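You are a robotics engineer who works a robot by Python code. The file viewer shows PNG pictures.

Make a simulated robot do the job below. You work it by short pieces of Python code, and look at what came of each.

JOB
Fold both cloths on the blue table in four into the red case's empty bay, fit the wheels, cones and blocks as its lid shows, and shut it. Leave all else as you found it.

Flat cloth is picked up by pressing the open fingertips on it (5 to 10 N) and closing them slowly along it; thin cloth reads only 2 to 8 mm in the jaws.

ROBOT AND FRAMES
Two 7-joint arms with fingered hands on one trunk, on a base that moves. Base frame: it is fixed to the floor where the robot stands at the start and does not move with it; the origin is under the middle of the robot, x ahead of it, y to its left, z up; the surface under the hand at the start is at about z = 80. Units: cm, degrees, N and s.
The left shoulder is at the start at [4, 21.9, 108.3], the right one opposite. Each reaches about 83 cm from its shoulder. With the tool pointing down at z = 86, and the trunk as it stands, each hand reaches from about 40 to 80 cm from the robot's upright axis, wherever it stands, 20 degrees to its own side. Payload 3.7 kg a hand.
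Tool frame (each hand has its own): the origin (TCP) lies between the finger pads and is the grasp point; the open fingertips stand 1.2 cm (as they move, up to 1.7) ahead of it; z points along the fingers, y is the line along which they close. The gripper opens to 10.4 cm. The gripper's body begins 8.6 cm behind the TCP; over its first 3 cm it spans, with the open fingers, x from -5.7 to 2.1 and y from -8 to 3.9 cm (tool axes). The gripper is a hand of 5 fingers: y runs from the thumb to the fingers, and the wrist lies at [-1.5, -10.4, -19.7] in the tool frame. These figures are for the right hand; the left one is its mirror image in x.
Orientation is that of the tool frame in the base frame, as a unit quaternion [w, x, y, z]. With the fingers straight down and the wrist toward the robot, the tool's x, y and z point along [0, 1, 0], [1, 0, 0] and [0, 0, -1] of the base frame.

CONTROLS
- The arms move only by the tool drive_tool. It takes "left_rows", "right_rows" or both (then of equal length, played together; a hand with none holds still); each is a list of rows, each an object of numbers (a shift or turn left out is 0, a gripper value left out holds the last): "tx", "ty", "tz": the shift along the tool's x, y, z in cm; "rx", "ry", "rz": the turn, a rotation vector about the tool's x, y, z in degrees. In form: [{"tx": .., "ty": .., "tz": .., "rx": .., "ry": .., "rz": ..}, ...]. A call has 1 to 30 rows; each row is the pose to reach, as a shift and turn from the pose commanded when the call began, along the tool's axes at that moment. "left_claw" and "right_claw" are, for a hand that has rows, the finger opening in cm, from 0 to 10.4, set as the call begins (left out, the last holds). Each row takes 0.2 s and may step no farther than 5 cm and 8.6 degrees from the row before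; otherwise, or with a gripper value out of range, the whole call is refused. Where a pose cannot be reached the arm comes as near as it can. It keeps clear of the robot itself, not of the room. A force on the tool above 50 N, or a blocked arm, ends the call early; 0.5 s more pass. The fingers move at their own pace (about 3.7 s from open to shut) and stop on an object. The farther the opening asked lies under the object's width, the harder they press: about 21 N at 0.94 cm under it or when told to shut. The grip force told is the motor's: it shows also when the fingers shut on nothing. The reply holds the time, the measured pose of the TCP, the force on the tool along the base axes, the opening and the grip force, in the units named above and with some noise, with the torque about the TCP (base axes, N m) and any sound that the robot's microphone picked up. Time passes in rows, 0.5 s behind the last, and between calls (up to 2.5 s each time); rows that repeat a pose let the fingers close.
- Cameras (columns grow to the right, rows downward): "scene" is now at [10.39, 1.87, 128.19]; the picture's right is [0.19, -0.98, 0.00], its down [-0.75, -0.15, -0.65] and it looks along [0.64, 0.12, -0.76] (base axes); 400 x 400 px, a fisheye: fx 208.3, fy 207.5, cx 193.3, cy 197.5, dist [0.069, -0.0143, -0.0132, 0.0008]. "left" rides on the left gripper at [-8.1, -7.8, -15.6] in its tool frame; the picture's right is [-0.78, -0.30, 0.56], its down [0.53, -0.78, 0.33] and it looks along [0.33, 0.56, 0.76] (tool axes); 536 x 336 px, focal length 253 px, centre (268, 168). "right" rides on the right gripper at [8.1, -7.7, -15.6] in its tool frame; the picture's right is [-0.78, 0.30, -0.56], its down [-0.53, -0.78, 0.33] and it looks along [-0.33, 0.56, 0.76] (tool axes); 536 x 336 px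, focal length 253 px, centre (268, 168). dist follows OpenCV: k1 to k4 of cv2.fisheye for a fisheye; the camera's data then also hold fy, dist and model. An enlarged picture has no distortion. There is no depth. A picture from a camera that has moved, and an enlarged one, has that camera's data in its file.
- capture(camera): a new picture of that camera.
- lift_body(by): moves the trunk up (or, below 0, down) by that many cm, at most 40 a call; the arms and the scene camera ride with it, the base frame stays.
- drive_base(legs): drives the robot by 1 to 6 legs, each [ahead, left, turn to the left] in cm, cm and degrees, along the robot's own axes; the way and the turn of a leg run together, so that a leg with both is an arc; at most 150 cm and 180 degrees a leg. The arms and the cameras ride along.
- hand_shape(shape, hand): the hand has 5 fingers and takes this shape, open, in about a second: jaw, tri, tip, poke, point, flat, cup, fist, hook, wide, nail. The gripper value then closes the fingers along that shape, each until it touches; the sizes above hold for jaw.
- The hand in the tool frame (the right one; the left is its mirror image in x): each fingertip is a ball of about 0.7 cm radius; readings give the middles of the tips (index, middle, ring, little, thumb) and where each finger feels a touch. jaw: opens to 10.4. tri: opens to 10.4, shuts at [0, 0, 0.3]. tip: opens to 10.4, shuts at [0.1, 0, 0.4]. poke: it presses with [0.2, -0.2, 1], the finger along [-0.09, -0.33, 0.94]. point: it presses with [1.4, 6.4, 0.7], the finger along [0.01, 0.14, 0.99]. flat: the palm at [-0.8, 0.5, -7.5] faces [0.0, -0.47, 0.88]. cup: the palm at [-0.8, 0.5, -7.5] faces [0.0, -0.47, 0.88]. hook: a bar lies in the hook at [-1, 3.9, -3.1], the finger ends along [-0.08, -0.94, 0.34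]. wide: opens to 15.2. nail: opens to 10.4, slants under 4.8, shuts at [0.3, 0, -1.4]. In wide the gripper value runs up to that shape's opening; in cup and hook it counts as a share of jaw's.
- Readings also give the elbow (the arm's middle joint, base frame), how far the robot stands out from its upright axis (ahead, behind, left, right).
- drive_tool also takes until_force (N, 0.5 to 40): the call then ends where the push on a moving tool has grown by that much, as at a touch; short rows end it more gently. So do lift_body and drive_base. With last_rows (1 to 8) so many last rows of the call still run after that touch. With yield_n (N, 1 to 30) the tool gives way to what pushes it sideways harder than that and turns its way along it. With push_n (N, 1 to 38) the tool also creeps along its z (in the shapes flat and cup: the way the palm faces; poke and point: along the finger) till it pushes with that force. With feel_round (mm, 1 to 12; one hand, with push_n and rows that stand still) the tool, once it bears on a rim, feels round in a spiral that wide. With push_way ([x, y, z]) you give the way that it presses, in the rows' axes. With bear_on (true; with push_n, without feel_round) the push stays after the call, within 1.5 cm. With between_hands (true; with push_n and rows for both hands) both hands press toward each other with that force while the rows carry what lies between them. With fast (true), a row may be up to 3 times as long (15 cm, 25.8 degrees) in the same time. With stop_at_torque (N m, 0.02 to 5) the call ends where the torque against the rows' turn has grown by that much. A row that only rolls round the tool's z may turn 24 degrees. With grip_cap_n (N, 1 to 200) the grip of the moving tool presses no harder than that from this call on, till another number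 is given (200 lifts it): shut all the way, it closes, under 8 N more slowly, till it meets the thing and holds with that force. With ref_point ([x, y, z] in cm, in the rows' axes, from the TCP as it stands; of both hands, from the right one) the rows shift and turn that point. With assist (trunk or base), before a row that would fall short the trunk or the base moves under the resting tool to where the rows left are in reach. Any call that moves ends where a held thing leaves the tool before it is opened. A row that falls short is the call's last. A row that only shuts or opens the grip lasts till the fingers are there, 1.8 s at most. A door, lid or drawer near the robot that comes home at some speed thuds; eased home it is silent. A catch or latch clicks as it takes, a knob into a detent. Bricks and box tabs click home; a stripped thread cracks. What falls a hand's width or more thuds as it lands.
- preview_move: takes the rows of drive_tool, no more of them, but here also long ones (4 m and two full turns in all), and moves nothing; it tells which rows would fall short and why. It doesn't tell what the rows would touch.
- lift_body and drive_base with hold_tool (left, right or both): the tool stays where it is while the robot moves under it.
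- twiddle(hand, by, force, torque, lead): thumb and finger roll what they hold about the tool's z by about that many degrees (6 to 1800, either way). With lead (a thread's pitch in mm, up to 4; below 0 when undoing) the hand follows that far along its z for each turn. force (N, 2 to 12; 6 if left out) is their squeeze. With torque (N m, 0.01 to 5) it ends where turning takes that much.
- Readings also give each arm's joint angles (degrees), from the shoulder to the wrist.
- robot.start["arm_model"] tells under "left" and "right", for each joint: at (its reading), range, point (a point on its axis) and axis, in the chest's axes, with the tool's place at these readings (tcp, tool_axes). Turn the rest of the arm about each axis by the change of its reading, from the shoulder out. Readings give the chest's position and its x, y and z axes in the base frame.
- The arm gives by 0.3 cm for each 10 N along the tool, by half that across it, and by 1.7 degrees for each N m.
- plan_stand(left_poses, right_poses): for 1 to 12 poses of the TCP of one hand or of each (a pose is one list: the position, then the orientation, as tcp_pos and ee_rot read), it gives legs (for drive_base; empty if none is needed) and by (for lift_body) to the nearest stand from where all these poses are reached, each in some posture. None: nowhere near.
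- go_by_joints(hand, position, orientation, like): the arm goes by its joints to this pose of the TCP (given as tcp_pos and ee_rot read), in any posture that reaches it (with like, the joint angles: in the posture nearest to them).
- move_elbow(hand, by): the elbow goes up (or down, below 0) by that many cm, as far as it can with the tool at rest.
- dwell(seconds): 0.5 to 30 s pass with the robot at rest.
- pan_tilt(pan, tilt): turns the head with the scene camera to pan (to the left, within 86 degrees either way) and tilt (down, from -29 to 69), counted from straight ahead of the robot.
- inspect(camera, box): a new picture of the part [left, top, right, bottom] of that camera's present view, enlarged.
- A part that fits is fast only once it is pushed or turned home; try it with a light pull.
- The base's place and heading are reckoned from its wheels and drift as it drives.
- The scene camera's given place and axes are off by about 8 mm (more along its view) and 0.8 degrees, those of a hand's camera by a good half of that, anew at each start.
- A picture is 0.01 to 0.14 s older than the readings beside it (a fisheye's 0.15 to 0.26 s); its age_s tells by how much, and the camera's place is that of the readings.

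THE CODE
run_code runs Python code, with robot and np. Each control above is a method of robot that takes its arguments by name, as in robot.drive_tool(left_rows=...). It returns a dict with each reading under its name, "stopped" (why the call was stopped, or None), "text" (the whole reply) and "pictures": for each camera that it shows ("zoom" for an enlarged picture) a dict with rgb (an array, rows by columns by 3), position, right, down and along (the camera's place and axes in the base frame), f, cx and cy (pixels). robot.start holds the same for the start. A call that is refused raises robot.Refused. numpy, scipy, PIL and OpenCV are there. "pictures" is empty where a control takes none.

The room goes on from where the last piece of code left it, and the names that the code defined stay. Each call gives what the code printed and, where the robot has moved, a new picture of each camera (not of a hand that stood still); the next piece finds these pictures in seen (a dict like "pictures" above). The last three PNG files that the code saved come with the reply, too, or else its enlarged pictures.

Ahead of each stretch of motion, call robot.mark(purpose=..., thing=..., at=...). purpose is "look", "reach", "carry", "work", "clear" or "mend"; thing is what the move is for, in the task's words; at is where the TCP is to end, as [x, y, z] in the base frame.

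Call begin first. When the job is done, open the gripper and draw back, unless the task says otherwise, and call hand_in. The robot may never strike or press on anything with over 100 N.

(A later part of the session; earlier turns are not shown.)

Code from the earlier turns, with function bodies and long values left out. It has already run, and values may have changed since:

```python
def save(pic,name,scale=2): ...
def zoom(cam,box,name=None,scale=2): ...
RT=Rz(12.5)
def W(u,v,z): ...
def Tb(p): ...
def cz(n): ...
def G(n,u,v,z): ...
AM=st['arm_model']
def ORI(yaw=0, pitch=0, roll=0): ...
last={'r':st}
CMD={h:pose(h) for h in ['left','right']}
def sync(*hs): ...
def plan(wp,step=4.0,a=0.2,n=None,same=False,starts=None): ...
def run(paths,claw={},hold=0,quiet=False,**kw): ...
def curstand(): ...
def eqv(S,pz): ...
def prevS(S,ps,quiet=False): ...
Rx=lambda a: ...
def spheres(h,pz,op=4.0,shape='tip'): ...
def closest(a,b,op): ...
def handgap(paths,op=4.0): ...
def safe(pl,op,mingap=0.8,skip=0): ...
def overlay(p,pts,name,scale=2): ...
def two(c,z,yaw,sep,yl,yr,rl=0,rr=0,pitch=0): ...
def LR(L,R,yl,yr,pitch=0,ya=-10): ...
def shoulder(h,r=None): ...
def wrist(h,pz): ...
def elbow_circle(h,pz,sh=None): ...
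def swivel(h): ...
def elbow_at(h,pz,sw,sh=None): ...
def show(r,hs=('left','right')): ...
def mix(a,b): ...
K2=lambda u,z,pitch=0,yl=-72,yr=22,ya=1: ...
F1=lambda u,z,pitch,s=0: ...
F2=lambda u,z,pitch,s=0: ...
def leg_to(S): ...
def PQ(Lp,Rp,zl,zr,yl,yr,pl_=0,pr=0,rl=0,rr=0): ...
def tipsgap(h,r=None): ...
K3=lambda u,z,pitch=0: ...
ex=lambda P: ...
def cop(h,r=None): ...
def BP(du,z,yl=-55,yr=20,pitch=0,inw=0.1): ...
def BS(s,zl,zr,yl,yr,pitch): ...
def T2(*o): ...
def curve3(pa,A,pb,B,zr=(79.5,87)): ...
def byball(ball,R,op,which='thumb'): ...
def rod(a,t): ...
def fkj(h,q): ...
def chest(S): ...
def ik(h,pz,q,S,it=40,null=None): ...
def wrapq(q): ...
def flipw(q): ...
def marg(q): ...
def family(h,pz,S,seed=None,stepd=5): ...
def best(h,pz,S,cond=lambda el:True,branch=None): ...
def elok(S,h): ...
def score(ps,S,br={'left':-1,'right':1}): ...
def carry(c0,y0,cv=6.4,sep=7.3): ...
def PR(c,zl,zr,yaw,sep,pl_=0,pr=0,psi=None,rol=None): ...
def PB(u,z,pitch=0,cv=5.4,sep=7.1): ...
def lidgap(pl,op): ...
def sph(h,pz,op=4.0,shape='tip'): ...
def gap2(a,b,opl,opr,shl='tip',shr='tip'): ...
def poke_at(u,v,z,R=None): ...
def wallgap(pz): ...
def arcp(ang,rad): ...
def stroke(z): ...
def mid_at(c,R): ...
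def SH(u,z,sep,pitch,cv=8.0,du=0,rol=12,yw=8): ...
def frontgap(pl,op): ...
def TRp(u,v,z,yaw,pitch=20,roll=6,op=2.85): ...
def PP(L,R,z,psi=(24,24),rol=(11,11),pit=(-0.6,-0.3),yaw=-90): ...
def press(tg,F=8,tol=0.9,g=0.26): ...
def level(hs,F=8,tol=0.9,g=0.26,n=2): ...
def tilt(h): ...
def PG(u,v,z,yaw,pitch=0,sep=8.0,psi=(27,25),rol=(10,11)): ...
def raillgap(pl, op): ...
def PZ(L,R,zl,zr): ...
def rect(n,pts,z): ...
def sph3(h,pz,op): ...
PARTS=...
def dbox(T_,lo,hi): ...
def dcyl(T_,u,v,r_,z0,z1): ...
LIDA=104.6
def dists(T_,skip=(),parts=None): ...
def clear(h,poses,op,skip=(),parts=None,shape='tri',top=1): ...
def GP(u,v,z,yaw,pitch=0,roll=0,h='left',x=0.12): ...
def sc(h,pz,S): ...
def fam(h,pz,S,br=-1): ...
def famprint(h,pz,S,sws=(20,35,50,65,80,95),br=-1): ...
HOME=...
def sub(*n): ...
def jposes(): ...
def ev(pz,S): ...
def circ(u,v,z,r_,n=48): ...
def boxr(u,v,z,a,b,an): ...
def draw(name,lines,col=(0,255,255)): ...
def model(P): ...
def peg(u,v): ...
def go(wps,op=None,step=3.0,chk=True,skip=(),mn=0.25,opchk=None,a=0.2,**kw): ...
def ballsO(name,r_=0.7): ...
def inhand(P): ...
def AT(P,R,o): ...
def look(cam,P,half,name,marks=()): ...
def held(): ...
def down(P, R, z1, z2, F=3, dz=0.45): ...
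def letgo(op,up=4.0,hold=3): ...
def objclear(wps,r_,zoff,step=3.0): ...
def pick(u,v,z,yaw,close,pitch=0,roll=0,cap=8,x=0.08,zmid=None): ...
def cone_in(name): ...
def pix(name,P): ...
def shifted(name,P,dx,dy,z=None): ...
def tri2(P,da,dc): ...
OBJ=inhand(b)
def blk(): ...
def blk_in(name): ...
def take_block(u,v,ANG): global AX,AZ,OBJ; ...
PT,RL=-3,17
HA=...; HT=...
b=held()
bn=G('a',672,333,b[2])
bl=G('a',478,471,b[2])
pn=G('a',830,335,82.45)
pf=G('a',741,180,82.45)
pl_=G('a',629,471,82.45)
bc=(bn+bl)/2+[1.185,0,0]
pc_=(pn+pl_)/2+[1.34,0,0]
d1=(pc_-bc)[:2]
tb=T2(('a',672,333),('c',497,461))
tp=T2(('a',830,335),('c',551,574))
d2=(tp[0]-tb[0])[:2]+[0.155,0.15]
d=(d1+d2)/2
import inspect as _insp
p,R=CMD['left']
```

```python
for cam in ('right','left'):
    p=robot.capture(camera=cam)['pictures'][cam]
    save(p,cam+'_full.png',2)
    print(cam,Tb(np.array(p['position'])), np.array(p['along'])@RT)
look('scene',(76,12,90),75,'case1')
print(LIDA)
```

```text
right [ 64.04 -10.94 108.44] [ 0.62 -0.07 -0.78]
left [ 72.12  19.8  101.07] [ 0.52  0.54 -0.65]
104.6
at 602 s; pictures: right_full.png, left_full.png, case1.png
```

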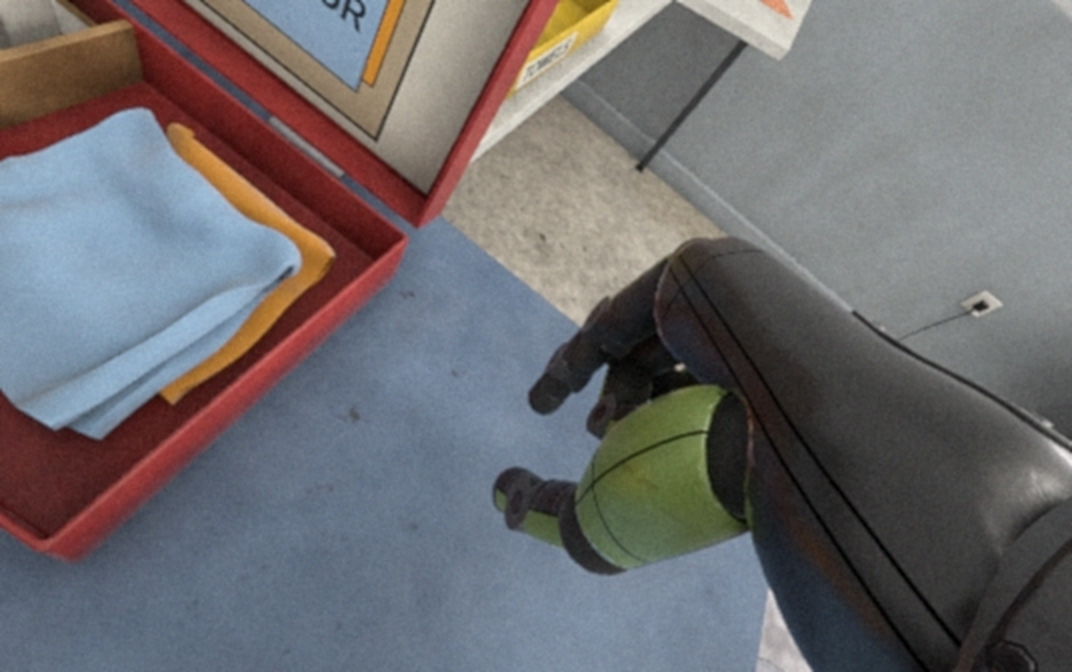

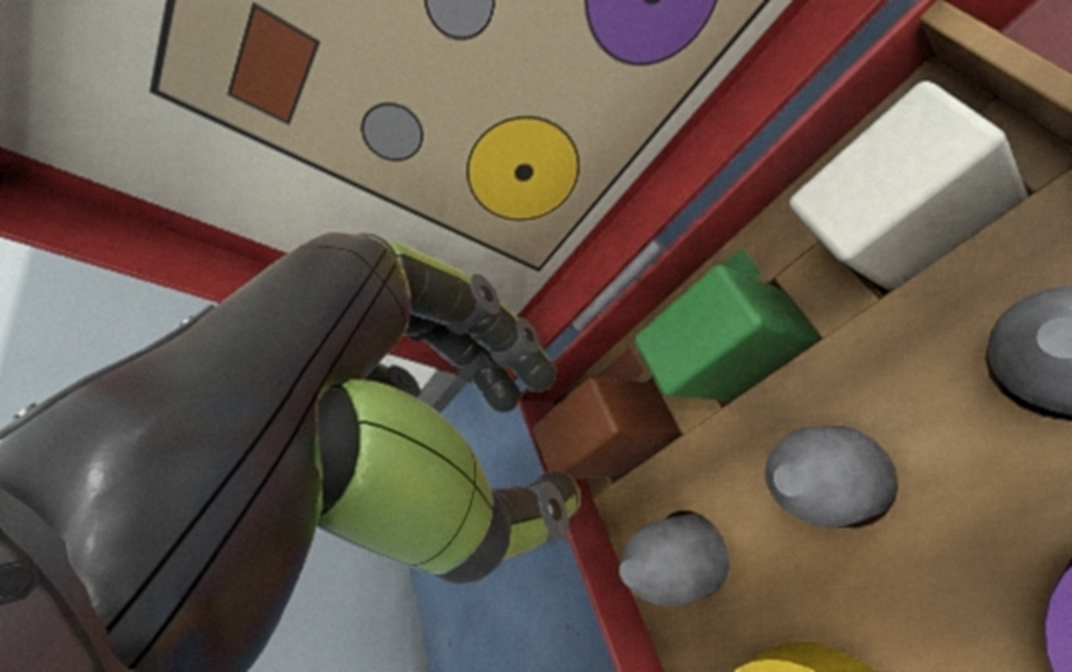

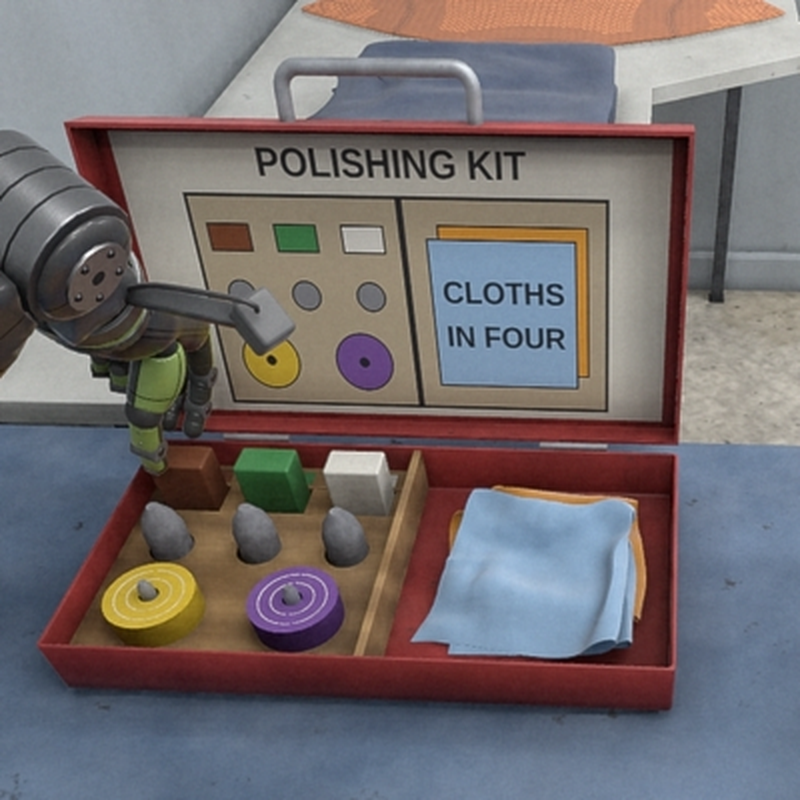

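```python
def lidax(a):
    a=np.radians(a); return np.array([-np.cos(a),0,np.sin(a)]),np.array([np.sin(a),0,np.cos(a)])
HG=np.array([83.05,0,84.6])
def onlid(name,x,y,n0,a=104.6):
    c=cz(name); o=Tb(np.array(c['position'])); q=G(name,x,y,90.0); d=q-o
    e,n=lidax(a); t=(n0-(o-HG)@n)/(d@n); P=o+t*d
    return P.round(2),np.round([(P-HG)@e,P[1],n0],2)
for n0 in (0,1.15,2.3):
    print(n0)
    for nm,x,y in (('legL',308,468),('legR',601,473),('barmid',450,384),('bartop',450,370),('barbot',450,398),('legLl',296,462),('legLr',319,462)): print('  ',nm,*onlid('hand1',x,y,n0))
for nm,x,y in (('TL',66,124),('TR',692,133),('BR',679,443)): print(nm,*onlid('case1',x,y,0))
for nm,x,y in (('TLb',80,117),('TRb',694,125)): print(nm,*onlid('case1',x,y,2.3))
print([ (j['at'],j['range']) for j in robot.start['arm_model']['left']['joints']] if 'joints' in robot.start['arm_model']['left'] else robot.start['arm_model']['left'])
```

```text
0
   legL [ 88.38  21.48 105.05] [21.14 21.48  0.  ]
   legR [ 88.37   9.9  105.04] [21.12  9.9   0.  ]
   barmid [ 89.1   15.45 107.84] [24.01 15.45  0.  ]
   bartop [ 89.22  15.38 108.27] [24.46 15.38  0.  ]
   barbot [ 88.99  15.51 107.4 ] [23.56 15.51  0.  ]
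   legLl [ 88.43  21.92 105.25] [21.34 21.92  0.  ]
   legLr [ 88.43  21.   105.26] [21.35 21.    0.  ]
1.15
   legL [ 89.46  21.9  104.63] [21.   21.9   1.15]
   legR [ 89.45  10.11 104.62] [20.99 10.11  1.15]
   barmid [ 90.19  15.75 107.47] [23.93 15.75  1.15]
   bartop [ 90.31  15.69 107.91] [24.39 15.69  1.15]
   barbot [ 90.08  15.82 107.02] [23.47 15.82  1.15]
   legLl [ 89.51  22.34 104.83] [21.21 22.34  1.15]
   legLr [ 89.51  21.41 104.84] [21.22 21.41  1.15]
2.3
   legL [ 90.54  22.32 104.21] [20.87 22.32  2.3 ]
   legR [ 90.53  10.32 104.2 ] [20.85 10.32  2.3 ]
   barmid [ 91.29  16.06 107.1 ] [23.85 16.06  2.3 ]
   bartop [ 91.4   16.   107.55] [24.31 16.    2.3 ]
   barbot [ 91.17  16.13 106.64] [23.37 16.13  2.3 ]
   legLl [ 90.59  22.77 104.41] [21.07 22.77  2.3 ]
   legLr [ 90.59  21.82 104.43] [21.09 21.82  2.3 ]
TL [ 88.28  35.52 104.67] [20.74 35.52  0.  ]
TR [ 88.29  -3.32 104.72] [20.79 -3.32  0.  ]
BR [83.25 -3.54 85.37] [ 0.8  -3.54  0.  ]
TLb [ 90.53  35.8  104.21] [20.86 35.8   2.3 ]
TRb [ 90.56  -3.47 104.3 ] [20.95 -3.47  2.3 ]
{'at': [7.09, 73.86, 25.63, 122.33, 75.75, -93.19, 24.21], 'range': [[-66.0, 170.0], [-23.0, 147.0], [-147.0, 147.0], [2.0, 144.0], [-164.0, 164.0], [-115.0, 115.0], [-172.0, 172.0]], 'point': [[3.89, 14.86, 0.09], [3.89, 21.71, 0.1], [4.22, 30.86, -2.5], [6.68, 52.44, -7.54], [14.14, 50.31, -1.91], [27.95, 42.09, 9.83], [31.24, 42.07, 5.43]], 'axis': [[0.0, -1.0, -0.0019], [0.9922, -0.0002, 0.1244], [-0.0346, -0.9611, 0.274], [0.5369, -0.2491, -0.806], [-0.6937, 0.4133, -0.5898], [-0.3331, -0.9102, -0.246], [-0.599, 0.0028, 0.8007]], 'slides': [False, False, False, False, False, False, False], 'tcp': [38.32, 40.54, -9.93], 'tool_axes': [[0.0053, 1.0, 0.0004], [1.0, -0.0053, -0.0035], [-0.0035, 0.0005, -1.0]]}
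at 602 s; pictures: none, as the robot has not moved
```

```python
BAR=np.array([23.95,1.25])
def barat(a,v=16.5,b=None):
    b=BAR if b is None else b
    e,n=lidax(a); P=HG+b[0]*e+b[1]*n; P[1]=v; return P
S0=curstand(); print(S0, swivel('left'))
for dz in (0,8,14):
    S=S0+[0,0,0,dz]; print('dz',dz)
    for a,ps in ((104.6,(10,25,40)),(60,(20,35)),(30,(20,35)),(0,(5,20,35,50))):
        for pt in ps:
            pz=GP(*barat(a),0,pt,0)
            c,Rc=chest(S); sh=c+Rc@np.array(AM['left']['point'][1])
            print('  ',a,pt,round(np.linalg.norm(wrist('left',pz)-sh),1),famprint('left',pz,S,(35,60,85)))
```

```text
[ 17.64  -2.1   -7.9  108.82] 64.62057948359083
dz 0
   104.6 10 54.6 [(35, 28, (55, 27, 107)), (60, 37, (54, 31, 112)), (85, 48, (52, 32, 117))]
   104.6 25 49.5 [(35, 36, (54, 29, 101)), (60, 46, (52, 35, 108)), (85, 55, (51, 36, 114))]
   104.6 40 45.6 [(35, 48, (51, 31, 97)), (60, 53, (51, 36, 103)), (85, 53, (49, 39, 112))]
   60 20 33.4 [(35, 4, (50, 33, 97)), (60, 18, (47, 41, 105)), (85, 23, (43, 44, 115))]
   60 35 28.7 [(35, 12, (47, 34, 92)), (60, 12, (45, 42, 102)), (85, 12, (42, 45, 113))]
   30 20 22.2 [(35, -1, (44, 35, 89)), (60, -1, (42, 43, 99)), (85, -1, (40, 46, 111))]
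   30 35 18.5 [(35, -9, (38, 35, 85)), (60, -9, (39, 44, 96)), (85, -9, (39, 47, 108))]
   0 5 22.9 [(35, 0, (36, 36, 84)), (60, 0, (38, 44, 94)), (85, 0, (40, 46, 106))]
   0 20 19.6 [(35, -6, (29, 36, 83)), (60, -6, (33, 44, 91)), (85, -6, (38, 47, 103))]
   0 35 19.3 [(35, -7, (21, 36, 82)), (60, -7, (28, 44, 90)), (85, -7, (36, 47, 100))]
   0 50 22.1 [(35, -1, (15, 37, 84)), (60, -1, (24, 44, 90)), (85, -1, (34, 46, 97))]
dz 8
   104.6 10 52.8 [(35, 32, (54, 27, 109)), (60, 40, (53, 32, 114)), (85, 53, (52, 34, 121))]
   104.6 25 48.1 [(35, 42, (52, 30, 104)), (60, 49, (51, 35, 110)), (85, 60, (50, 37, 118))]
   104.6 40 45.0 [(35, 51, (49, 31, 100)), (60, 51, (49, 37, 107)), (85, 51, (49, 39, 116))]
   60 20 31.4 [(35, 14, (46, 35, 100)), (60, 18, (45, 41, 107)), (85, 18, (43, 44, 119))]
   60 35 27.7 [(35, 10, (41, 35, 95)), (60, 10, (42, 42, 104)), (85, 10, (42, 45, 116))]
   30 20 22.2 [(35, -1, (35, 35, 92)), (60, -1, (38, 44, 102)), (85, -1, (40, 47, 113))]
   30 35 20.5 [(35, -5, (28, 36, 90)), (60, -5, (33, 44, 100)), (85, -5, (38, 47, 111))]
   0 5 25.5 [(35, 6, (29, 35, 90)), (60, 6, (34, 43, 99)), (85, 6, (39, 46, 109))]
   0 20 24.0 [(35, 2, (22, 36, 90)), (60, 2, (28, 43, 97)), (85, 2, (37, 46, 107))]
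   0 35 25.3 [(35, 5, (16, 36, 91)), (60, 5, (25, 44, 97)), (85, 5, (35, 46, 104))]
   0 50 29.1 [(35, 13, (15, 37, 93)), (60, 13, (23, 43, 96)), (85, 13, (33, 45, 101))]
dz 14
   104.6 10 52.2 [(35, 37, (53, 28, 111)), (60, 45, (53, 32, 117)), (85, 58, (52, 34, 124))]
   104.6 25 48.0 [(35, 48, (50, 30, 107)), (60, 55, (50, 35, 113)), (85, 60, (50, 37, 121))]
   104.6 40 45.5 [(35, 52, (46, 31, 104)), (60, 52, (48, 36, 110)), (85, 52, (49, 39, 119))]
   60 20 31.1 [(35, 17, (42, 34, 101)), (60, 17, (43, 42, 111)), (85, 17, (43, 45, 122))]
   60 35 28.4 [(35, 12, (37, 36, 99)), (60, 12, (39, 42, 107)), (85, 12, (42, 45, 118))]
   30 20 24.0 [(35, 2, (30, 35, 96)), (60, 2, (34, 44, 106)), (85, 2, (39, 46, 116))]
   30 35 23.7 [(35, 2, (23, 35, 96)), (60, 2, (30, 44, 104)), (85, 2, (37, 46, 113))]
   0 5 28.9 [(35, 13, (25, 35, 96)), (60, 13, (31, 42, 102)), (85, 13, (39, 45, 112))]
   0 20 28.3 [(35, 11, (19, 35, 96)), (60, 11, (27, 43, 102)), (85, 11, (36, 45, 109))]
   0 35 30.4 [(35, 16, (16, 36, 98)), (60, 16, (24, 42, 101)), (85, 16, (34, 45, 107))]
   0 50 34.6 [(35, 25, (14, 35, 97)), (60, 25, (23, 42, 101)), (85, 25, (33, 43, 105))]
at 602 s; pictures: none, as the robot has not moved
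```

```python
for du,dz in ((-9,0),(-11,0),(-13,0),(-11,6)):
    S=S0+[du,-1.0,0,dz]; print('S',S)
    for a,ps in ((104.6,(25,32,40)),(80,(30,40)),(55,(30,40)),(30,(20,30,40)),(0,(20,30,40))):
        for pt in ps:
            pz=GP(*barat(a),0,pt,0)
            c,Rc=chest(S); sh=c+Rc@np.array(AM['left']['point'][1])
            print('  ',a,pt,round(np.linalg.norm(wrist('left',pz)-sh),1),famprint('left',pz,S,(35,60,85)))
```

```text
S [  8.64  -3.1   -7.9  108.82]
   104.6 25 58.2 [(35, 41, (47, 23, 108)), (60, 41, (46, 26, 110)), (85, 41, (45, 27, 114))]
   104.6 32 56.3 [(35, 45, (46, 25, 105)), (60, 52, (46, 28, 108)), (85, 52, (45, 30, 113))]
   104.6 40 54.5 [(35, 47, (45, 26, 101)), (60, 57, (45, 30, 106)), (85, 60, (44, 32, 111))]
   80 30 47.1 [(35, 37, (44, 30, 100)), (60, 47, (42, 36, 107)), (85, 57, (40, 37, 115))]
   80 40 44.5 [(35, 46, (42, 31, 97)), (60, 50, (41, 36, 103)), (85, 50, (39, 39, 112))]
   55 30 36.8 [(35, 26, (40, 33, 95)), (60, 30, (38, 39, 102)), (85, 30, (35, 42, 113))]
   55 40 34.3 [(35, 25, (37, 33, 91)), (60, 25, (36, 40, 100)), (85, 25, (35, 43, 111))]
   30 20 31.1 [(35, 14, (36, 33, 90)), (60, 17, (35, 41, 99)), (85, 17, (33, 44, 111))]
   30 30 28.4 [(35, 12, (33, 35, 88)), (60, 12, (33, 42, 97)), (85, 12, (32, 45, 109))]
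   30 40 26.7 [(35, 8, (29, 34, 85)), (60, 8, (30, 42, 95)), (85, 8, (31, 45, 107))]
   0 20 28.1 [(35, 11, (25, 34, 83)), (60, 11, (28, 42, 93)), (85, 11, (31, 45, 104))]
   0 30 26.9 [(35, 8, (21, 34, 82)), (60, 8, (25, 42, 90)), (85, 8, (30, 45, 102))]
   0 40 27.0 [(35, 9, (17, 34, 81)), (60, 9, (23, 42, 90)), (85, 9, (29, 45, 100))]
S [  6.64  -3.1   -7.9  108.82]
   104.6 25 60.2 [(35, 26, (45, 21, 111)), (60, 26, (45, 22, 112)), (85, 26, (44, 23, 115))]
   104.6 32 58.2 [(35, 41, (45, 23, 107)), (60, 41, (44, 26, 109)), (85, 41, (44, 27, 113))]
   104.6 40 56.4 [(35, 45, (44, 25, 103)), (60, 51, (44, 28, 106)), (85, 51, (43, 30, 111))]
   80 30 49.0 [(35, 41, (42, 29, 101)), (60, 48, (41, 34, 106)), (85, 59, (39, 36, 114))]
   80 40 46.5 [(35, 49, (41, 30, 98)), (60, 55, (40, 35, 104)), (85, 55, (38, 38, 113))]
   55 30 38.7 [(35, 28, (38, 33, 95)), (60, 35, (37, 39, 102)), (85, 35, (34, 41, 112))]
   55 40 36.3 [(35, 29, (36, 32, 92)), (60, 29, (35, 40, 100)), (85, 29, (34, 42, 111))]
   30 20 33.1 [(35, 16, (35, 33, 90)), (60, 22, (34, 41, 99)), (85, 22, (32, 44, 110))]
   30 30 30.4 [(35, 16, (32, 34, 89)), (60, 16, (31, 41, 97)), (85, 16, (31, 44, 109))]
   30 40 28.7 [(35, 12, (28, 35, 87)), (60, 12, (29, 42, 95)), (85, 12, (30, 45, 107))]
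   0 20 30.0 [(35, 15, (25, 33, 84)), (60, 15, (27, 42, 93)), (85, 15, (30, 44, 104))]
   0 30 28.8 [(35, 12, (21, 34, 83)), (60, 12, (25, 42, 92)), (85, 12, (29, 45, 102))]
   0 40 28.7 [(35, 12, (17, 33, 81)), (60, 12, (22, 42, 90)), (85, 12, (28, 45, 100))]
S [  4.64  -3.1   -7.9  108.82]
   104.6 25 62.2 None
   104.6 32 60.2 [(35, 26, (43, 21, 110)), (60, 26, (43, 22, 111)), (85, 26, (42, 23, 114))]
   104.6 40 58.4 [(35, 40, (43, 23, 105)), (60, 40, (42, 26, 108)), (85, 40, (42, 27, 112))]
   80 30 51.0 [(35, 44, (41, 28, 102)), (60, 51, (40, 33, 107)), (85, 60, (38, 35, 113))]
   80 40 48.5 [(35, 52, (39, 29, 99)), (60, 58, (38, 34, 104)), (85, 61, (37, 36, 112))]
   55 30 40.7 [(35, 31, (37, 32, 96)), (60, 40, (35, 38, 103)), (85, 40, (33, 41, 113))]
   55 40 38.3 [(35, 34, (35, 32, 92)), (60, 34, (34, 39, 101)), (85, 34, (32, 42, 111))]
   30 20 35.1 [(35, 21, (33, 34, 92)), (60, 26, (32, 40, 100)), (85, 26, (31, 43, 111))]
   30 30 32.4 [(35, 20, (31, 34, 89)), (60, 20, (30, 41, 98)), (85, 20, (30, 44, 109))]
   30 40 30.7 [(35, 17, (27, 35, 87)), (60, 17, (28, 41, 95)), (85, 17, (29, 44, 107))]
   0 20 32.0 [(35, 19, (24, 33, 84)), (60, 19, (26, 41, 93)), (85, 19, (29, 44, 104))]
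   0 30 30.6 [(35, 16, (20, 34, 83)), (60, 16, (24, 42, 92)), (85, 16, (28, 44, 102))]
   0 40 30.4 [(35, 16, (17, 35, 83)), (60, 16, (21, 41, 90)), (85, 16, (27, 44, 100))]
S [  6.64  -3.1   -7.9  114.82]
   104.6 25 59.3 [(35, 34, (45, 22, 112)), (60, 34, (45, 24, 114)), (85, 34, (44, 25, 117))]
   104.6 32 57.5 [(35, 44, (44, 24, 109)), (60, 45, (44, 27, 112)), (85, 45, (44, 28, 116))]
   104.6 40 56.0 [(35, 46, (43, 25, 106)), (60, 53, (43, 29, 110)), (85, 53, (43, 30, 114))]
   80 30 48.0 [(35, 45, (41, 29, 103)), (60, 52, (40, 35, 109)), (85, 60, (39, 37, 117))]
   80 40 45.8 [(35, 53, (39, 30, 100)), (60, 53, (38, 36, 107)), (85, 53, (38, 38, 115))]
   55 30 37.9 [(35, 33, (35, 32, 97)), (60, 33, (35, 39, 105)), (85, 33, (34, 42, 115))]
   55 40 36.0 [(35, 28, (33, 33, 94)), (60, 28, (33, 40, 103)), (85, 29, (34, 43, 113))]
   30 20 32.9 [(35, 21, (31, 34, 93)), (60, 21, (31, 41, 103)), (85, 21, (32, 44, 114))]
   30 30 30.9 [(35, 17, (28, 35, 92)), (60, 17, (29, 41, 100)), (85, 17, (31, 44, 111))]
   30 40 29.9 [(35, 15, (24, 33, 89)), (60, 15, (27, 42, 98)), (85, 15, (30, 44, 109))]
   0 20 32.1 [(35, 20, (21, 34, 88)), (60, 20, (25, 41, 96)), (85, 20, (30, 44, 106))]
   0 30 31.5 [(35, 18, (17, 34, 88)), (60, 18, (23, 41, 96)), (85, 18, (28, 44, 105))]
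   0 40 32.1 [(35, 20, (14, 34, 87)), (60, 20, (20, 41, 94)), (85, 20, (27, 44, 103))]
at 602 s; pictures: none, as the robot has not moved
```

```python
look('left',(83.5,27.5,84.6),45,'hL')
look('scene',(83.5,27.5,84.6),22,'hSL')
look('right',(83.5,2,84.6),45,'hR')
```

```text
at 602 s; pictures: hL.png, hSL.png, hR.png
```

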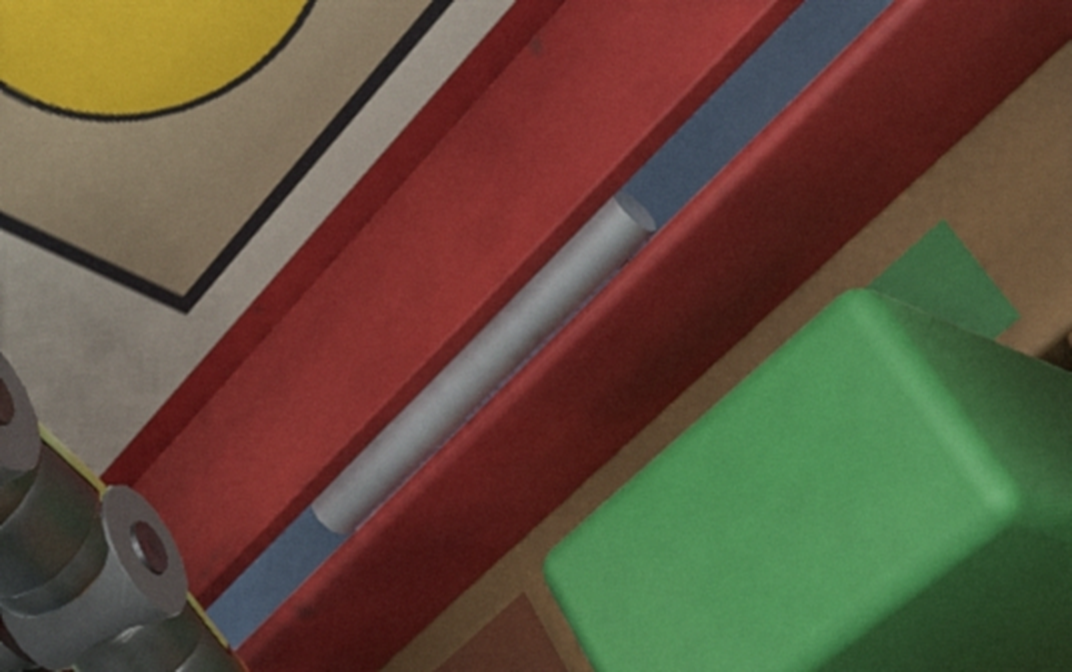

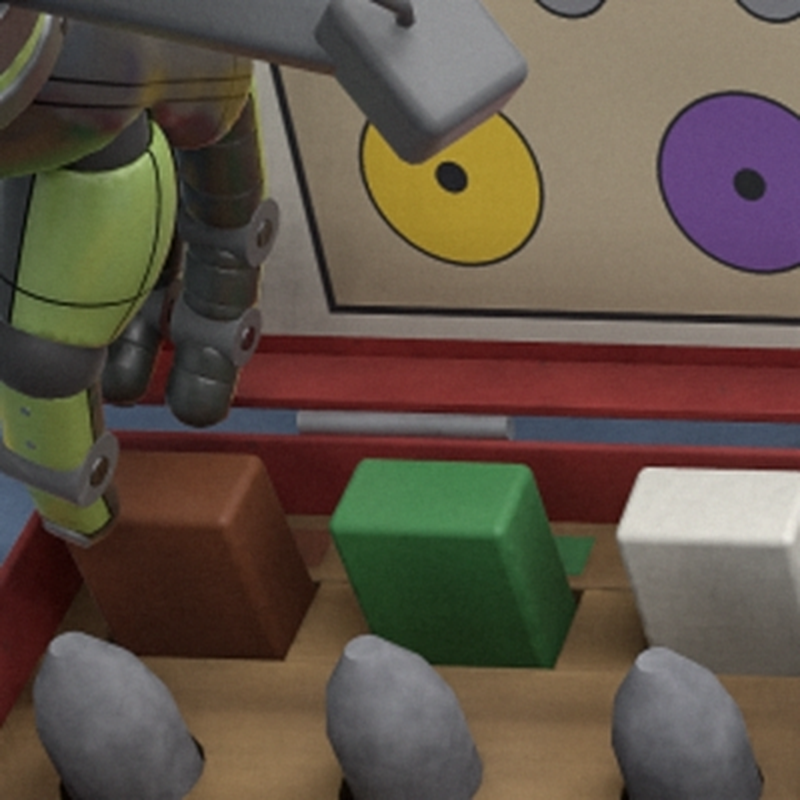

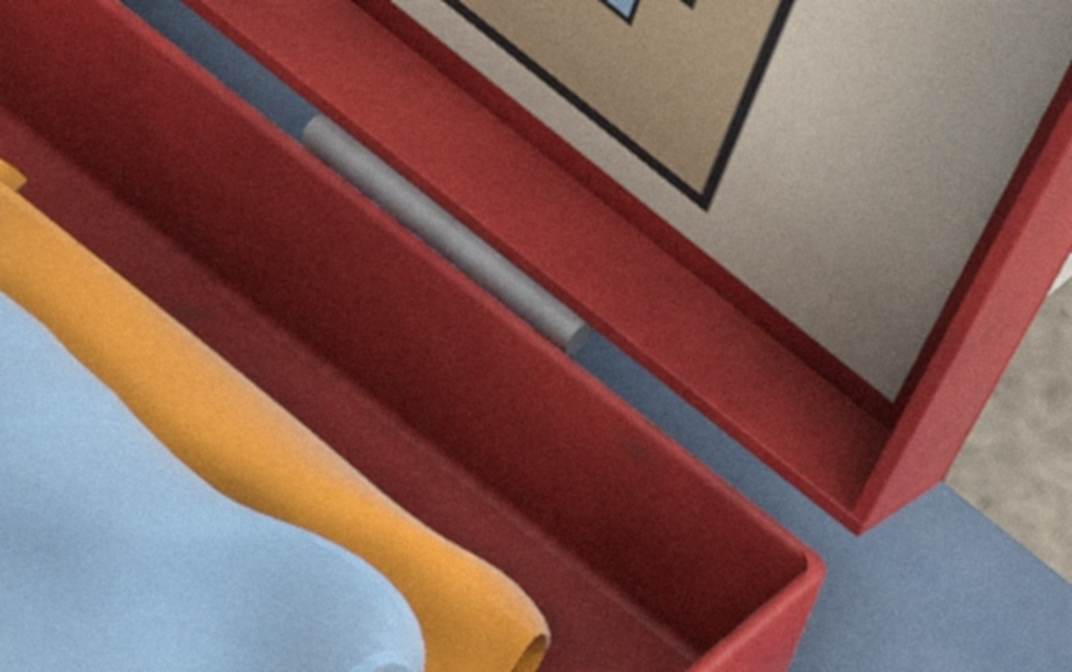

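```python
look('scene',(83.5,2,84.6),22,'hSR')
look('right',(85,-3,92),90,'hR2')
```

```text
at 602 s; pictures: hSR.png, hR2.png
```

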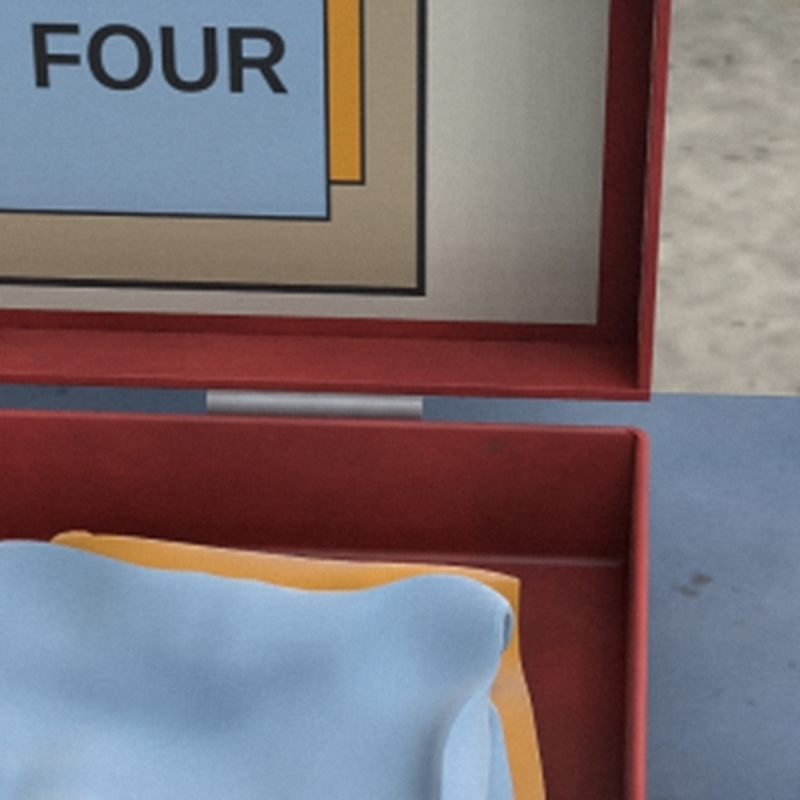

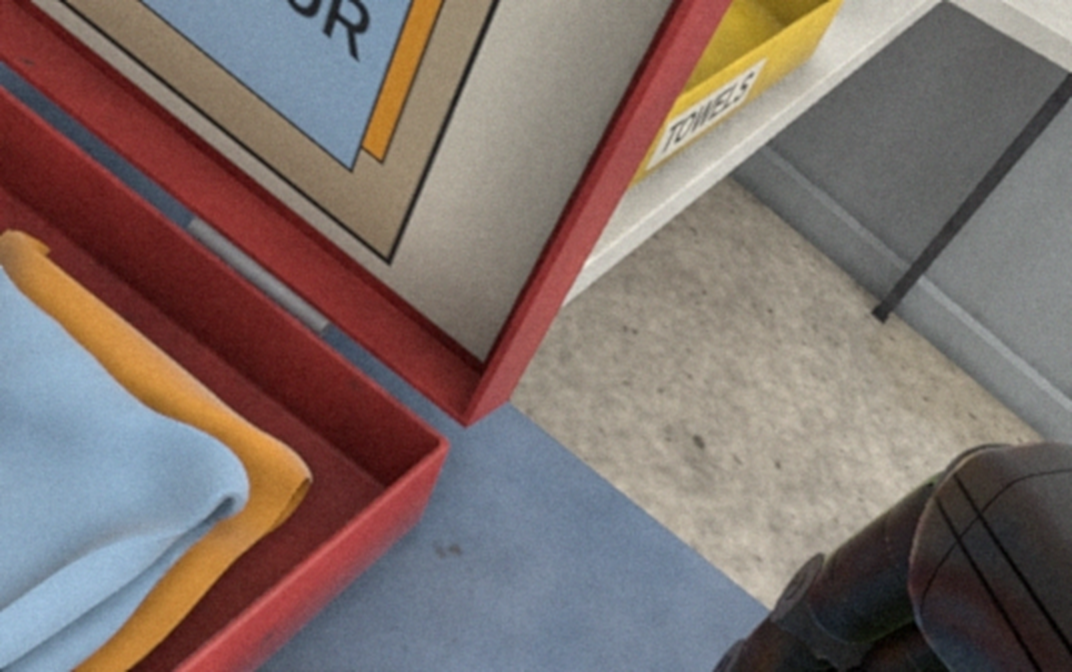

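```python
print('L right end',T2(('hL',634,213),('hSL',512,427)))
print('L left end',T2(('hL',330,515),('hSL',299,421)))
print('R right end',T2(('hR',578,337),('hSR',422,407)))
print('R left end',T2(('hR',316,130),('hSR',207,402)))
print('lid BR',T2(('hR',860,533),('hSR',649,400)))
print('case BR',T2(('hR',825,566),('hSR',649,433)))
print('card R corner',T2(('hR',707,210),('hSR',425,295)))
print('card L corner',T2(('hL',186,312),('hSL',331,310)))
print('yellow dot',T2(('hSL',452,177),('tray1',385,191)))
for nm,x,y in (('lid back corner',945,482),('rim far',1071,62)):
    c=cz('hR'); o=Tb(np.array(c['position'])); d=G('hR',x,y,80)-o; print(nm,o+d*(-3.4-o[1])/d[1])
for nm,x,y in (('BR',467,426),('BRback',511,399),('edge top',690,0),('back top',733,0)):
    c=cz('hR2'); o=Tb(np.array(c['position'])); d=G('hR2',x,y,80)-o; print(nm,o+d*(-3.4-o[1])/d[1])
```

```text
L right end (array([84.48, 26.13, 83.79]), [0.09, 0.09])
L left end (array([84.14, 31.12, 84.12]), [0.11, 0.11])
R right end (array([84.23,  1.84, 84.14]), [0.09, 0.09])
R left end (array([84.23,  6.9 , 84.12]), [0.1, 0.1])
lid BR (array([84.58, -3.45, 84.25]), [0.08, 0.08])
case BR (array([83.77, -3.44, 83.98]), [0.13, 0.13])
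card R corner (array([87.21,  1.93, 85.13]), [0.1, 0.1])
card L corner (array([87.17, 31.02, 85.12]), [0.15, 0.15])
yellow dot (array([ 28.3 ,  -1.78, 128.45]), [0.0, 0.0])
lid back corner [87.53 -3.4  83.36]
rim far [85.31 -3.4  93.29]
BR [84.63 -3.4  84.34]
BRback [87.62 -3.4  83.43]
edge top [87.71 -3.4  97.71]
back top [90.97 -3.4  96.96]
at 602 s; pictures: none, as the robot has not moved
```

```python
HG=np.array([83.85,0,84.35]); A0=104.0; BAR=np.array([23.85,1.65])
def dseg(T_,a,b):
    a=np.array(a,float); b=np.array(b,float); t=np.clip((T_-a)@(b-a)/((b-a)@(b-a)),0,1); return np.linalg.norm(T_-a-t[:,None]*(b-a),axis=1)
def lidclear(h,pz,op,a,bar=True):
    C_,rr=sph3(h,pz,op) if h=='left' else spheres(h,pz,op,'tip'); T_=C_@RT; e,n=lidax(a); Q=T_-HG; L_=np.c_[Q@e,Q[:,1],Q@n]
    o={'lid':dbox(L_,(0.4,-3.4,0.1),(20.8,35.9,3.2))-rr,'legs':np.minimum(dseg(L_,(20.8,10.2,BAR[1]),(BAR[0],10.2,BAR[1])),dseg(L_,(20.8,22.2,BAR[1]),(BAR[0],22.2,BAR[1])))-0.47-rr,'table':T_[:,2]-80.15-rr}
    if bar: o['bar']=dseg(L_,(BAR[0],10.2,BAR[1]),(BAR[0],22.2,BAR[1]))-0.47-rr
    return {k:(round(float(v.min()),2),int(v.argmin())) for k,v in o.items()}
def atbar(a,pt,back=0.0,v=16.4,deep=0.4):
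    p,R=GP(*barat(a,v),0,pt,0); return (p+R[:,2]*(deep-back),R)
print(barat(A0),barat(0))
for pt in (24,28,32): print(pt,lidclear('left',atbar(A0,pt),2.8,A0))
for pt in (35,42,50): print(pt,lidclear('left',atbar(0,pt),2.8,0))
PRE=atbar(A0,28,5.0); print(Tb(PRE[0]))
p,R=CMD['left']
wps=[(p+W(-0.6,-0.5,4.0),R),GP(80.5,25,104,0,13,8),GP(84.5,18.5,111.0,0,24,2),PRE]
pl=plan({'left':wps},step=3.5)
print(len(pl['left']))
for z in pl['left']: print(Tb(z[0]).round(1),lidclear('left',z,3.2,A0))
print(clear('left',pl['left'],3.2,('table','lid'),top=2)); print(safe(pl,3.2))
S1=np.array([9.0,-3.2,-7.9,108.8])
prevS(S1,[{'left':atbar(a,28+14*(A0-a)/A0)} for a in np.linspace(A0,0,9)])
```

```text
[ 91.22  16.5  107.09] [60.  16.5 86. ]
24 {'lid': (0.6, 6), 'legs': (4.07, 16), 'table': (24.89, 6), 'bar': (0.83, 6)}
28 {'lid': (0.51, 6), 'legs': (4.07, 16), 'table': (24.77, 6), 'bar': (0.83, 6)}
32 {'lid': (0.42, 6), 'legs': (4.07, 16), 'table': (24.66, 6), 'bar': (0.83, 6)}
35 {'lid': (0.29, 16), 'legs': (3.67, 16), 'table': (3.48, 6), 'bar': (0.83, 6)}
42 {'lid': (0.41, 16), 'legs': (3.72, 16), 'table': (3.31, 6), 'bar': (0.83, 6)}
50 {'lid': (0.58, 16), 'legs': (3.78, 16), 'table': (3.14, 6), 'bar': (0.83, 6)}
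[ 88.91  16.28 111.45]
14
[79.2 32.1 88.8] {'lid': (2.43, 3), 'legs': (11.74, 5), 'table': (7.25, 2), 'bar': (13.88, 11)}
[78.9 32.  90.4] {'lid': (3.09, 3), 'legs': (11.06, 5), 'table': (8.84, 2), 'bar': (13.13, 11)}
[78.7 31.5 92.9] {'lid': (3.95, 3), 'legs': (10.16, 5), 'table': (11.39, 2), 'bar': (11.88, 5)}
[78.8 30.5 95.6] {'lid': (4.64, 2), 'legs': (9.67, 5), 'table': (14.26, 6), 'bar': (10.81, 5)}
[79.1 29.  98.3] {'lid': (4.99, 2), 'legs': (8.81, 4), 'table': (16.79, 6), 'bar': (10.08, 5)}
[ 79.6  27.3 100.8] {'lid': (5.17, 2), 'legs': (8.02, 24), 'table': (19.21, 6), 'bar': (8.76, 4)}
[ 80.1  25.6 103.2] {'lid': (5.23, 2), 'legs': (7.07, 3), 'table': (21.49, 6), 'bar': (7.88, 3)}
[ 80.8  23.9 105.6] {'lid': (5.22, 2), 'legs': (6.39, 2), 'table': (23.74, 6), 'bar': (6.94, 3)}
[ 81.7  21.9 108.2] {'lid': (5.67, 2), 'legs': (6.2, 2), 'table': (26.24, 6), 'bar': (6.15, 2)}
[ 82.9  19.8 110.4] {'lid': (6.66, 2), 'legs': (6.06, 16), 'table': (28.29, 6), 'bar': (5.91, 2)}
[ 84.5  18.3 111.3] {'lid': (6.98, 2), 'legs': (5.93, 16), 'table': (29.09, 6), 'bar': (5.34, 2)}
[ 86.7  17.1 111.4] {'lid': (6.17, 6), 'legs': (5.57, 16), 'table': (29.12, 6), 'bar': (4.28, 16)}
[ 88.3  16.5 111.4] {'lid': (5.3, 6), 'legs': (5.68, 16), 'table': (29.1, 6), 'bar': (3.89, 16)}
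[ 88.9  16.3 111.4] {'lid': (5.07, 6), 'legs': (5.79, 16), 'table': (29.09, 6), 'bar': (3.86, 6)}
[(1.85, 'brown', 2), (2.66, 'cone2', 6)]
gap min 20.43
every row is in reach
True
[  9.   -3.2  -7.9 108.8] every row is in reach
at 602 s; pictures: scene
```

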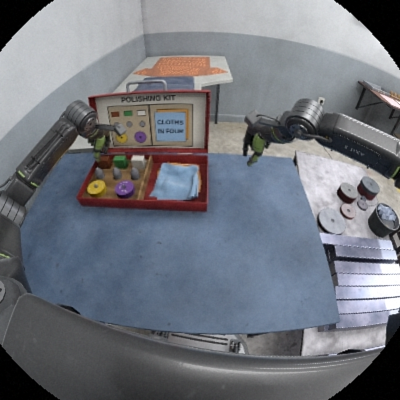

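```python
robot.mark(purpose='reach',thing="red case's lid handle",at=[float(x) for x in atbar(A0,28)[0]])
r=run(pl,claw={'left':2.9})
if not r['stopped']:
    lg=leg_to(S1); lg[2]=0; print(lg)
    r=robot.drive_base(legs=[lg],hold_tool='left'); last['r']=r; sync('left'); sync('right'); show(r,('left','right')); print(curstand())
    look('left',tuple(barat(A0)),110,'bL',[barat(A0,10.2),barat(A0,16.2),barat(A0,22.2)])
    look('scene',tuple(barat(A0)),35,'bS',[barat(A0,10.2),barat(A0,16.2),barat(A0,22.2)])
```

```text
t 605.1 stopped None []
  left T [ 88.96  16.17 111.42] F [-0.22 -0.05 -0.4 ] open 2.78 grip 0.1 q [78.9, 34.5, -39.7, 83.9, 30.1, -79.3, 33.0] elb [ 53.37  32.31 105.2 ]
[-8.4, -2.3, 0]
t 607.6 stopped None []
  left T [ 88.93  16.19 111.35] F [-0.27  0.16 -0.4 ] open 2.78 grip 0.0 q [86.5, 24.9, -40.6, 53.7, 29.8, -63.4, 21.8] elb [ 46.66  26.12 108.59]
  right T [ 64.88 -15.46  92.09] F [ 0.48 -0.62  0.3 ] open 2.15 grip 0.1 q [99.6, 32.9, -99.7, 93.8, -105.8, 49.9, -127.6] elb [ 34.92 -44.39 113.21]
[  9.21  -2.99  -7.7  108.85]
Traceback (most recent call last):
  File "code308", line 6, in <module>
    look('left',tuple(barat(A0)),110,'bL',[barat(A0,10.2),barat(A0,16.2),barat(A0,22.2)])
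    ~~~~^^^^^^^^^^^^^^^^^^^^^^^^^^^^^^^^^^^^^^^^^^^^^^^^^^^^^^^^^^^^^^^^^^^^^^^^^^^^^^^^^
  File "code269", line 6, in look
    if len(marks): draw(name,marks)
                   ~~~~^^^^^^^^^^^^
  File "code264", line 10, in draw
    for L in lines: d.line([tuple(proj(p,W(*X))*2) for X in L],fill=col,width=1)
                                         ~^^^^
TypeError: W() argument after * must be an iterable, not numpy.float64
at 608 s; pictures: scene, right, left, bL.png
```

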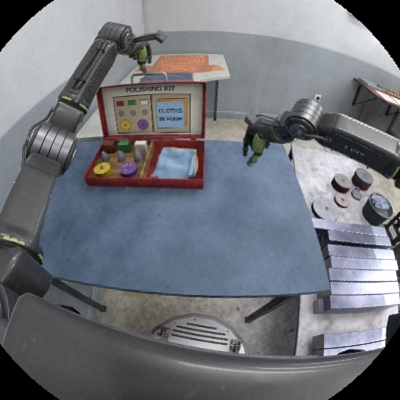

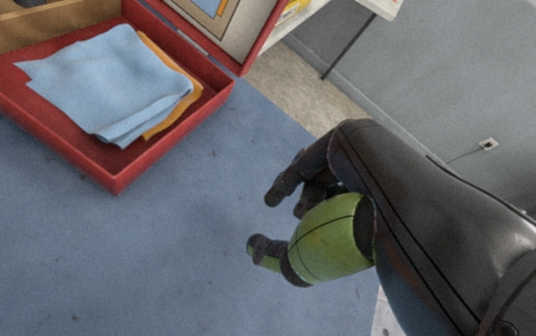

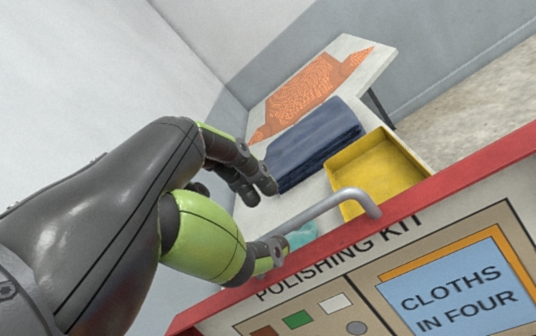

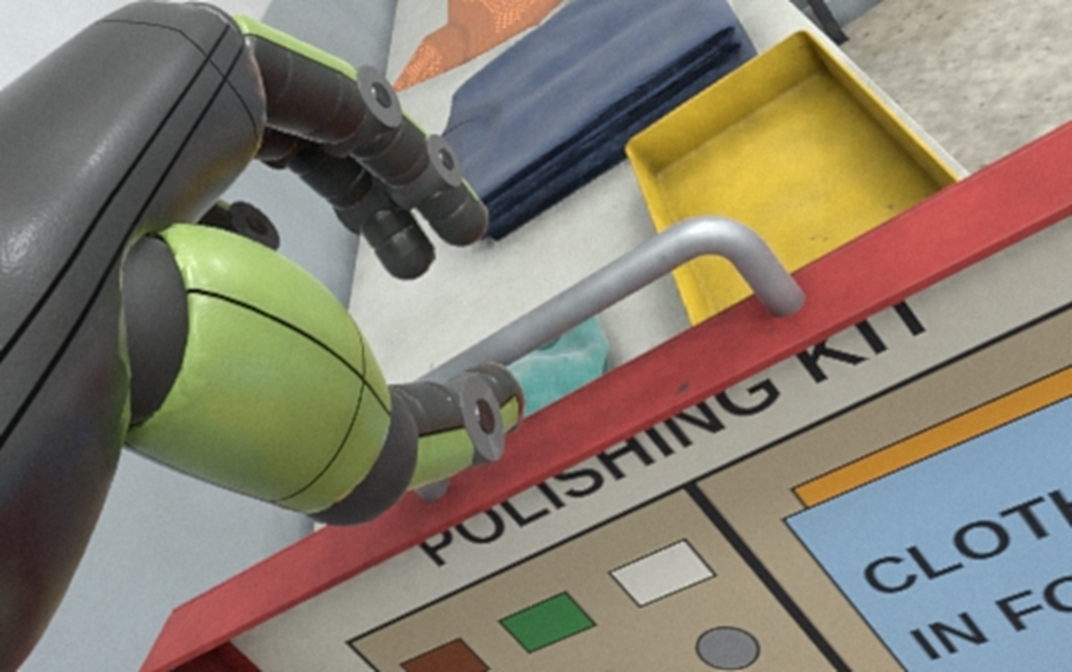

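```python
def lidlines(a):
    e,n=lidax(a); P=lambda ee,v,nn: HG+ee*e+nn*n+[0,v,0]
    return [[P(20.8,10.2,BAR[1]),P(BAR[0],10.2,BAR[1]),P(BAR[0],22.2,BAR[1]),P(20.8,22.2,BAR[1])],[P(0.4,-3.4,0.1),P(20.8,-3.4,0.1),P(20.8,35.9,0.1),P(0.4,35.9,0.1)],[P(20.8,-3.4,3.2),P(20.8,35.9,3.2)]]
look('left',tuple(barat(A0)),110,'bL',lidlines(A0))
look('scene',tuple(barat(A0)),30,'bS',lidlines(A0))
```

```text
at 608 s; pictures: bL.png, bS.png
```

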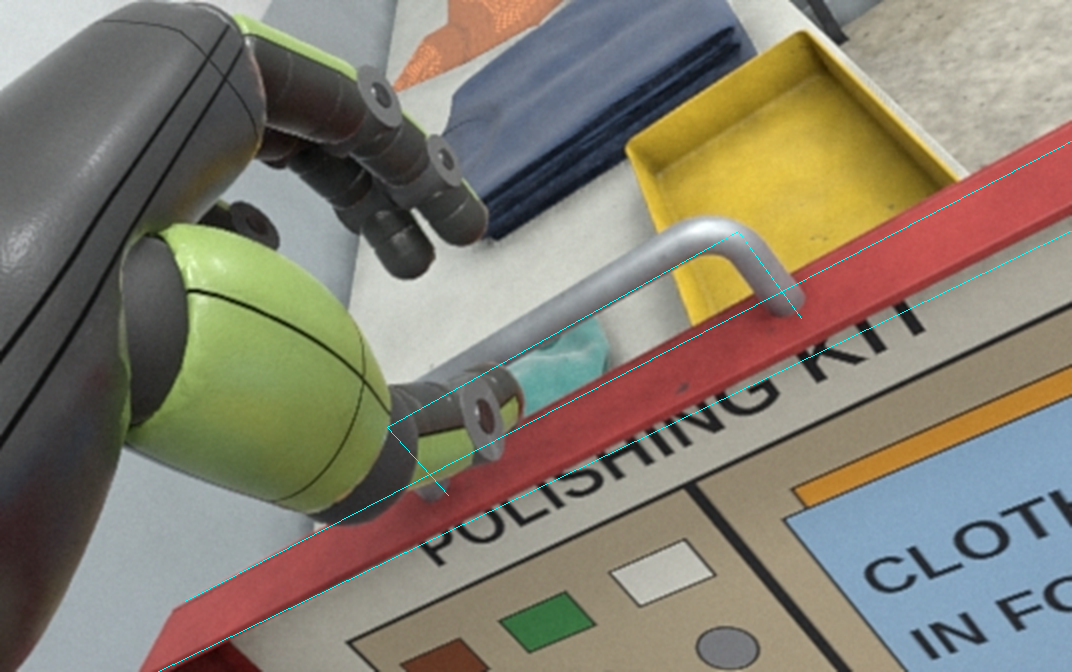

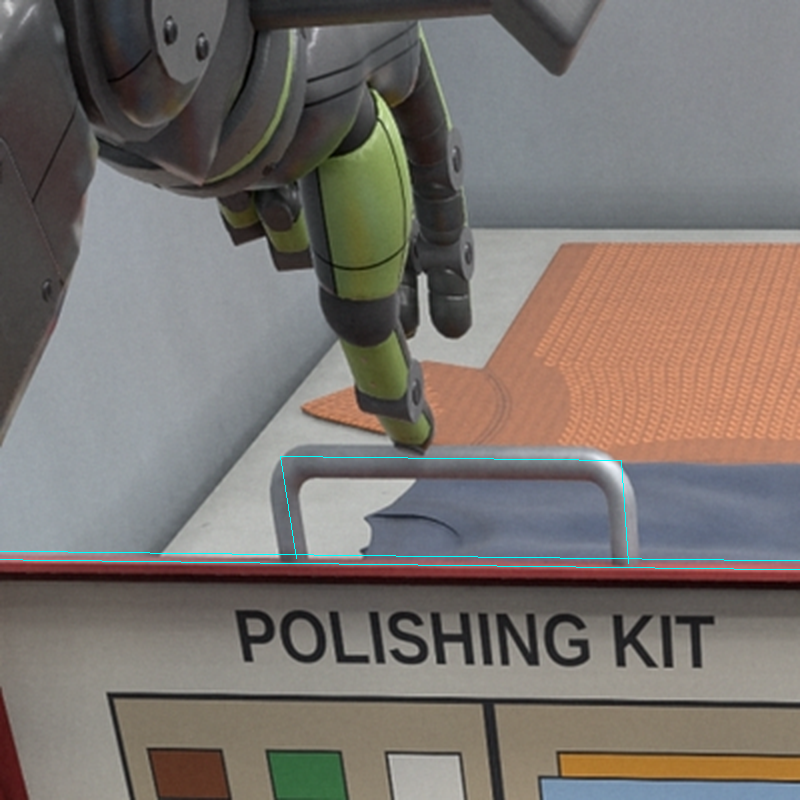

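```python
print(T2(('bL',727,218),('bS',620,465)))
def uzline(n,x,y):
    o=Tb(np.array(cz(n)['position'])); d=G(n,x,y,80)-o; return o,d
def isect(a,b):
    (o1,d1),(o2,d2)=uzline(*a),uzline(*b); t=np.linalg.solve(np.c_[d1[[0,2]],-d2[[0,2]]],(o2-o1)[[0,2]]); return (o1+t[0]*d1).round(2)
print(isect(('bL',600,290),('bS',450,462)),isect(('bL',520,337),('bS',400,461)),isect(('bL',600,290),('hand1',450,384)))
# depth from the legs' spacing in the hand camera alone
o,d1=uzline('bL',786,301); o,d2=uzline('bL',432,492)
for z in (103.6,104,104.4,104.8):
    a=o+d1*(z-o[2])/d1[2]; b=o+d2*(z-o[2])/d2[2]; print(z,a.round(2),b.round(2),round(b[1]-a[1],2))
o,d1=uzline('bL',175,609)
for z in (103.4,103.8,104.2): print('corner',(o+d1*(z-o[2])/d1[2]).round(2))
print(o)
```

```text
(array([ 92.47,  10.44, 106.59]), [0.05, 0.05])
[ 92.47  14.51 106.61] [ 92.35  17.37 106.66] [ 92.3   14.45 106.75]
103.6 [ 91.74  10.42 103.6 ] [ 91.4   23.37 103.6 ] 12.95
104 [ 91.36  10.37 104.  ] [ 91.04  23.03 104.  ] 12.66
104.4 [ 90.99  10.32 104.4 ] [ 90.67  22.68 104.4 ] 12.36
104.8 [ 90.62  10.27 104.8 ] [ 90.3   22.33 104.8 ] 12.06
corner [ 92.22  37.09 103.4 ]
corner [ 91.84  36.43 103.8 ]
corner [ 91.46  35.77 104.2 ]
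[ 75.51   8.17 120.99]
at 608 s; pictures: none, as the robot has not moved
```

```python
def tolid(u,z,a):
    e,n=lidax(a); Q=np.array([u,0,z])-HG; return np.array([Q@e,Q@n])
A0=105.0; BAR=tolid(91.75,107.2,A0); print(BAR,barat(0))
tg=atbar(A0,28,0,deep=0.3)
r=run(plan({'left':[tg]},step=1.0,a=0.25),until_force=4)
look('left',tuple(barat(A0)),100,'cL',lidlines(A0)[:1])
look('scene',tuple(barat(A0)),22,'cS')
```

```text
[24.12  1.72] [59.73 16.5  86.07]
t 610.1 stopped None []
  left T [ 91.75  16.32 107.28] F [-0.2   0.04 -0.7 ] open 2.78 grip 0.1 q [85.2, 21.8, -40.8, 44.1, 29.1, -54.8, 19.7] elb [ 47.02  24.5  107.91]
at 610 s; pictures: scene, left, cL.png, cS.png
```

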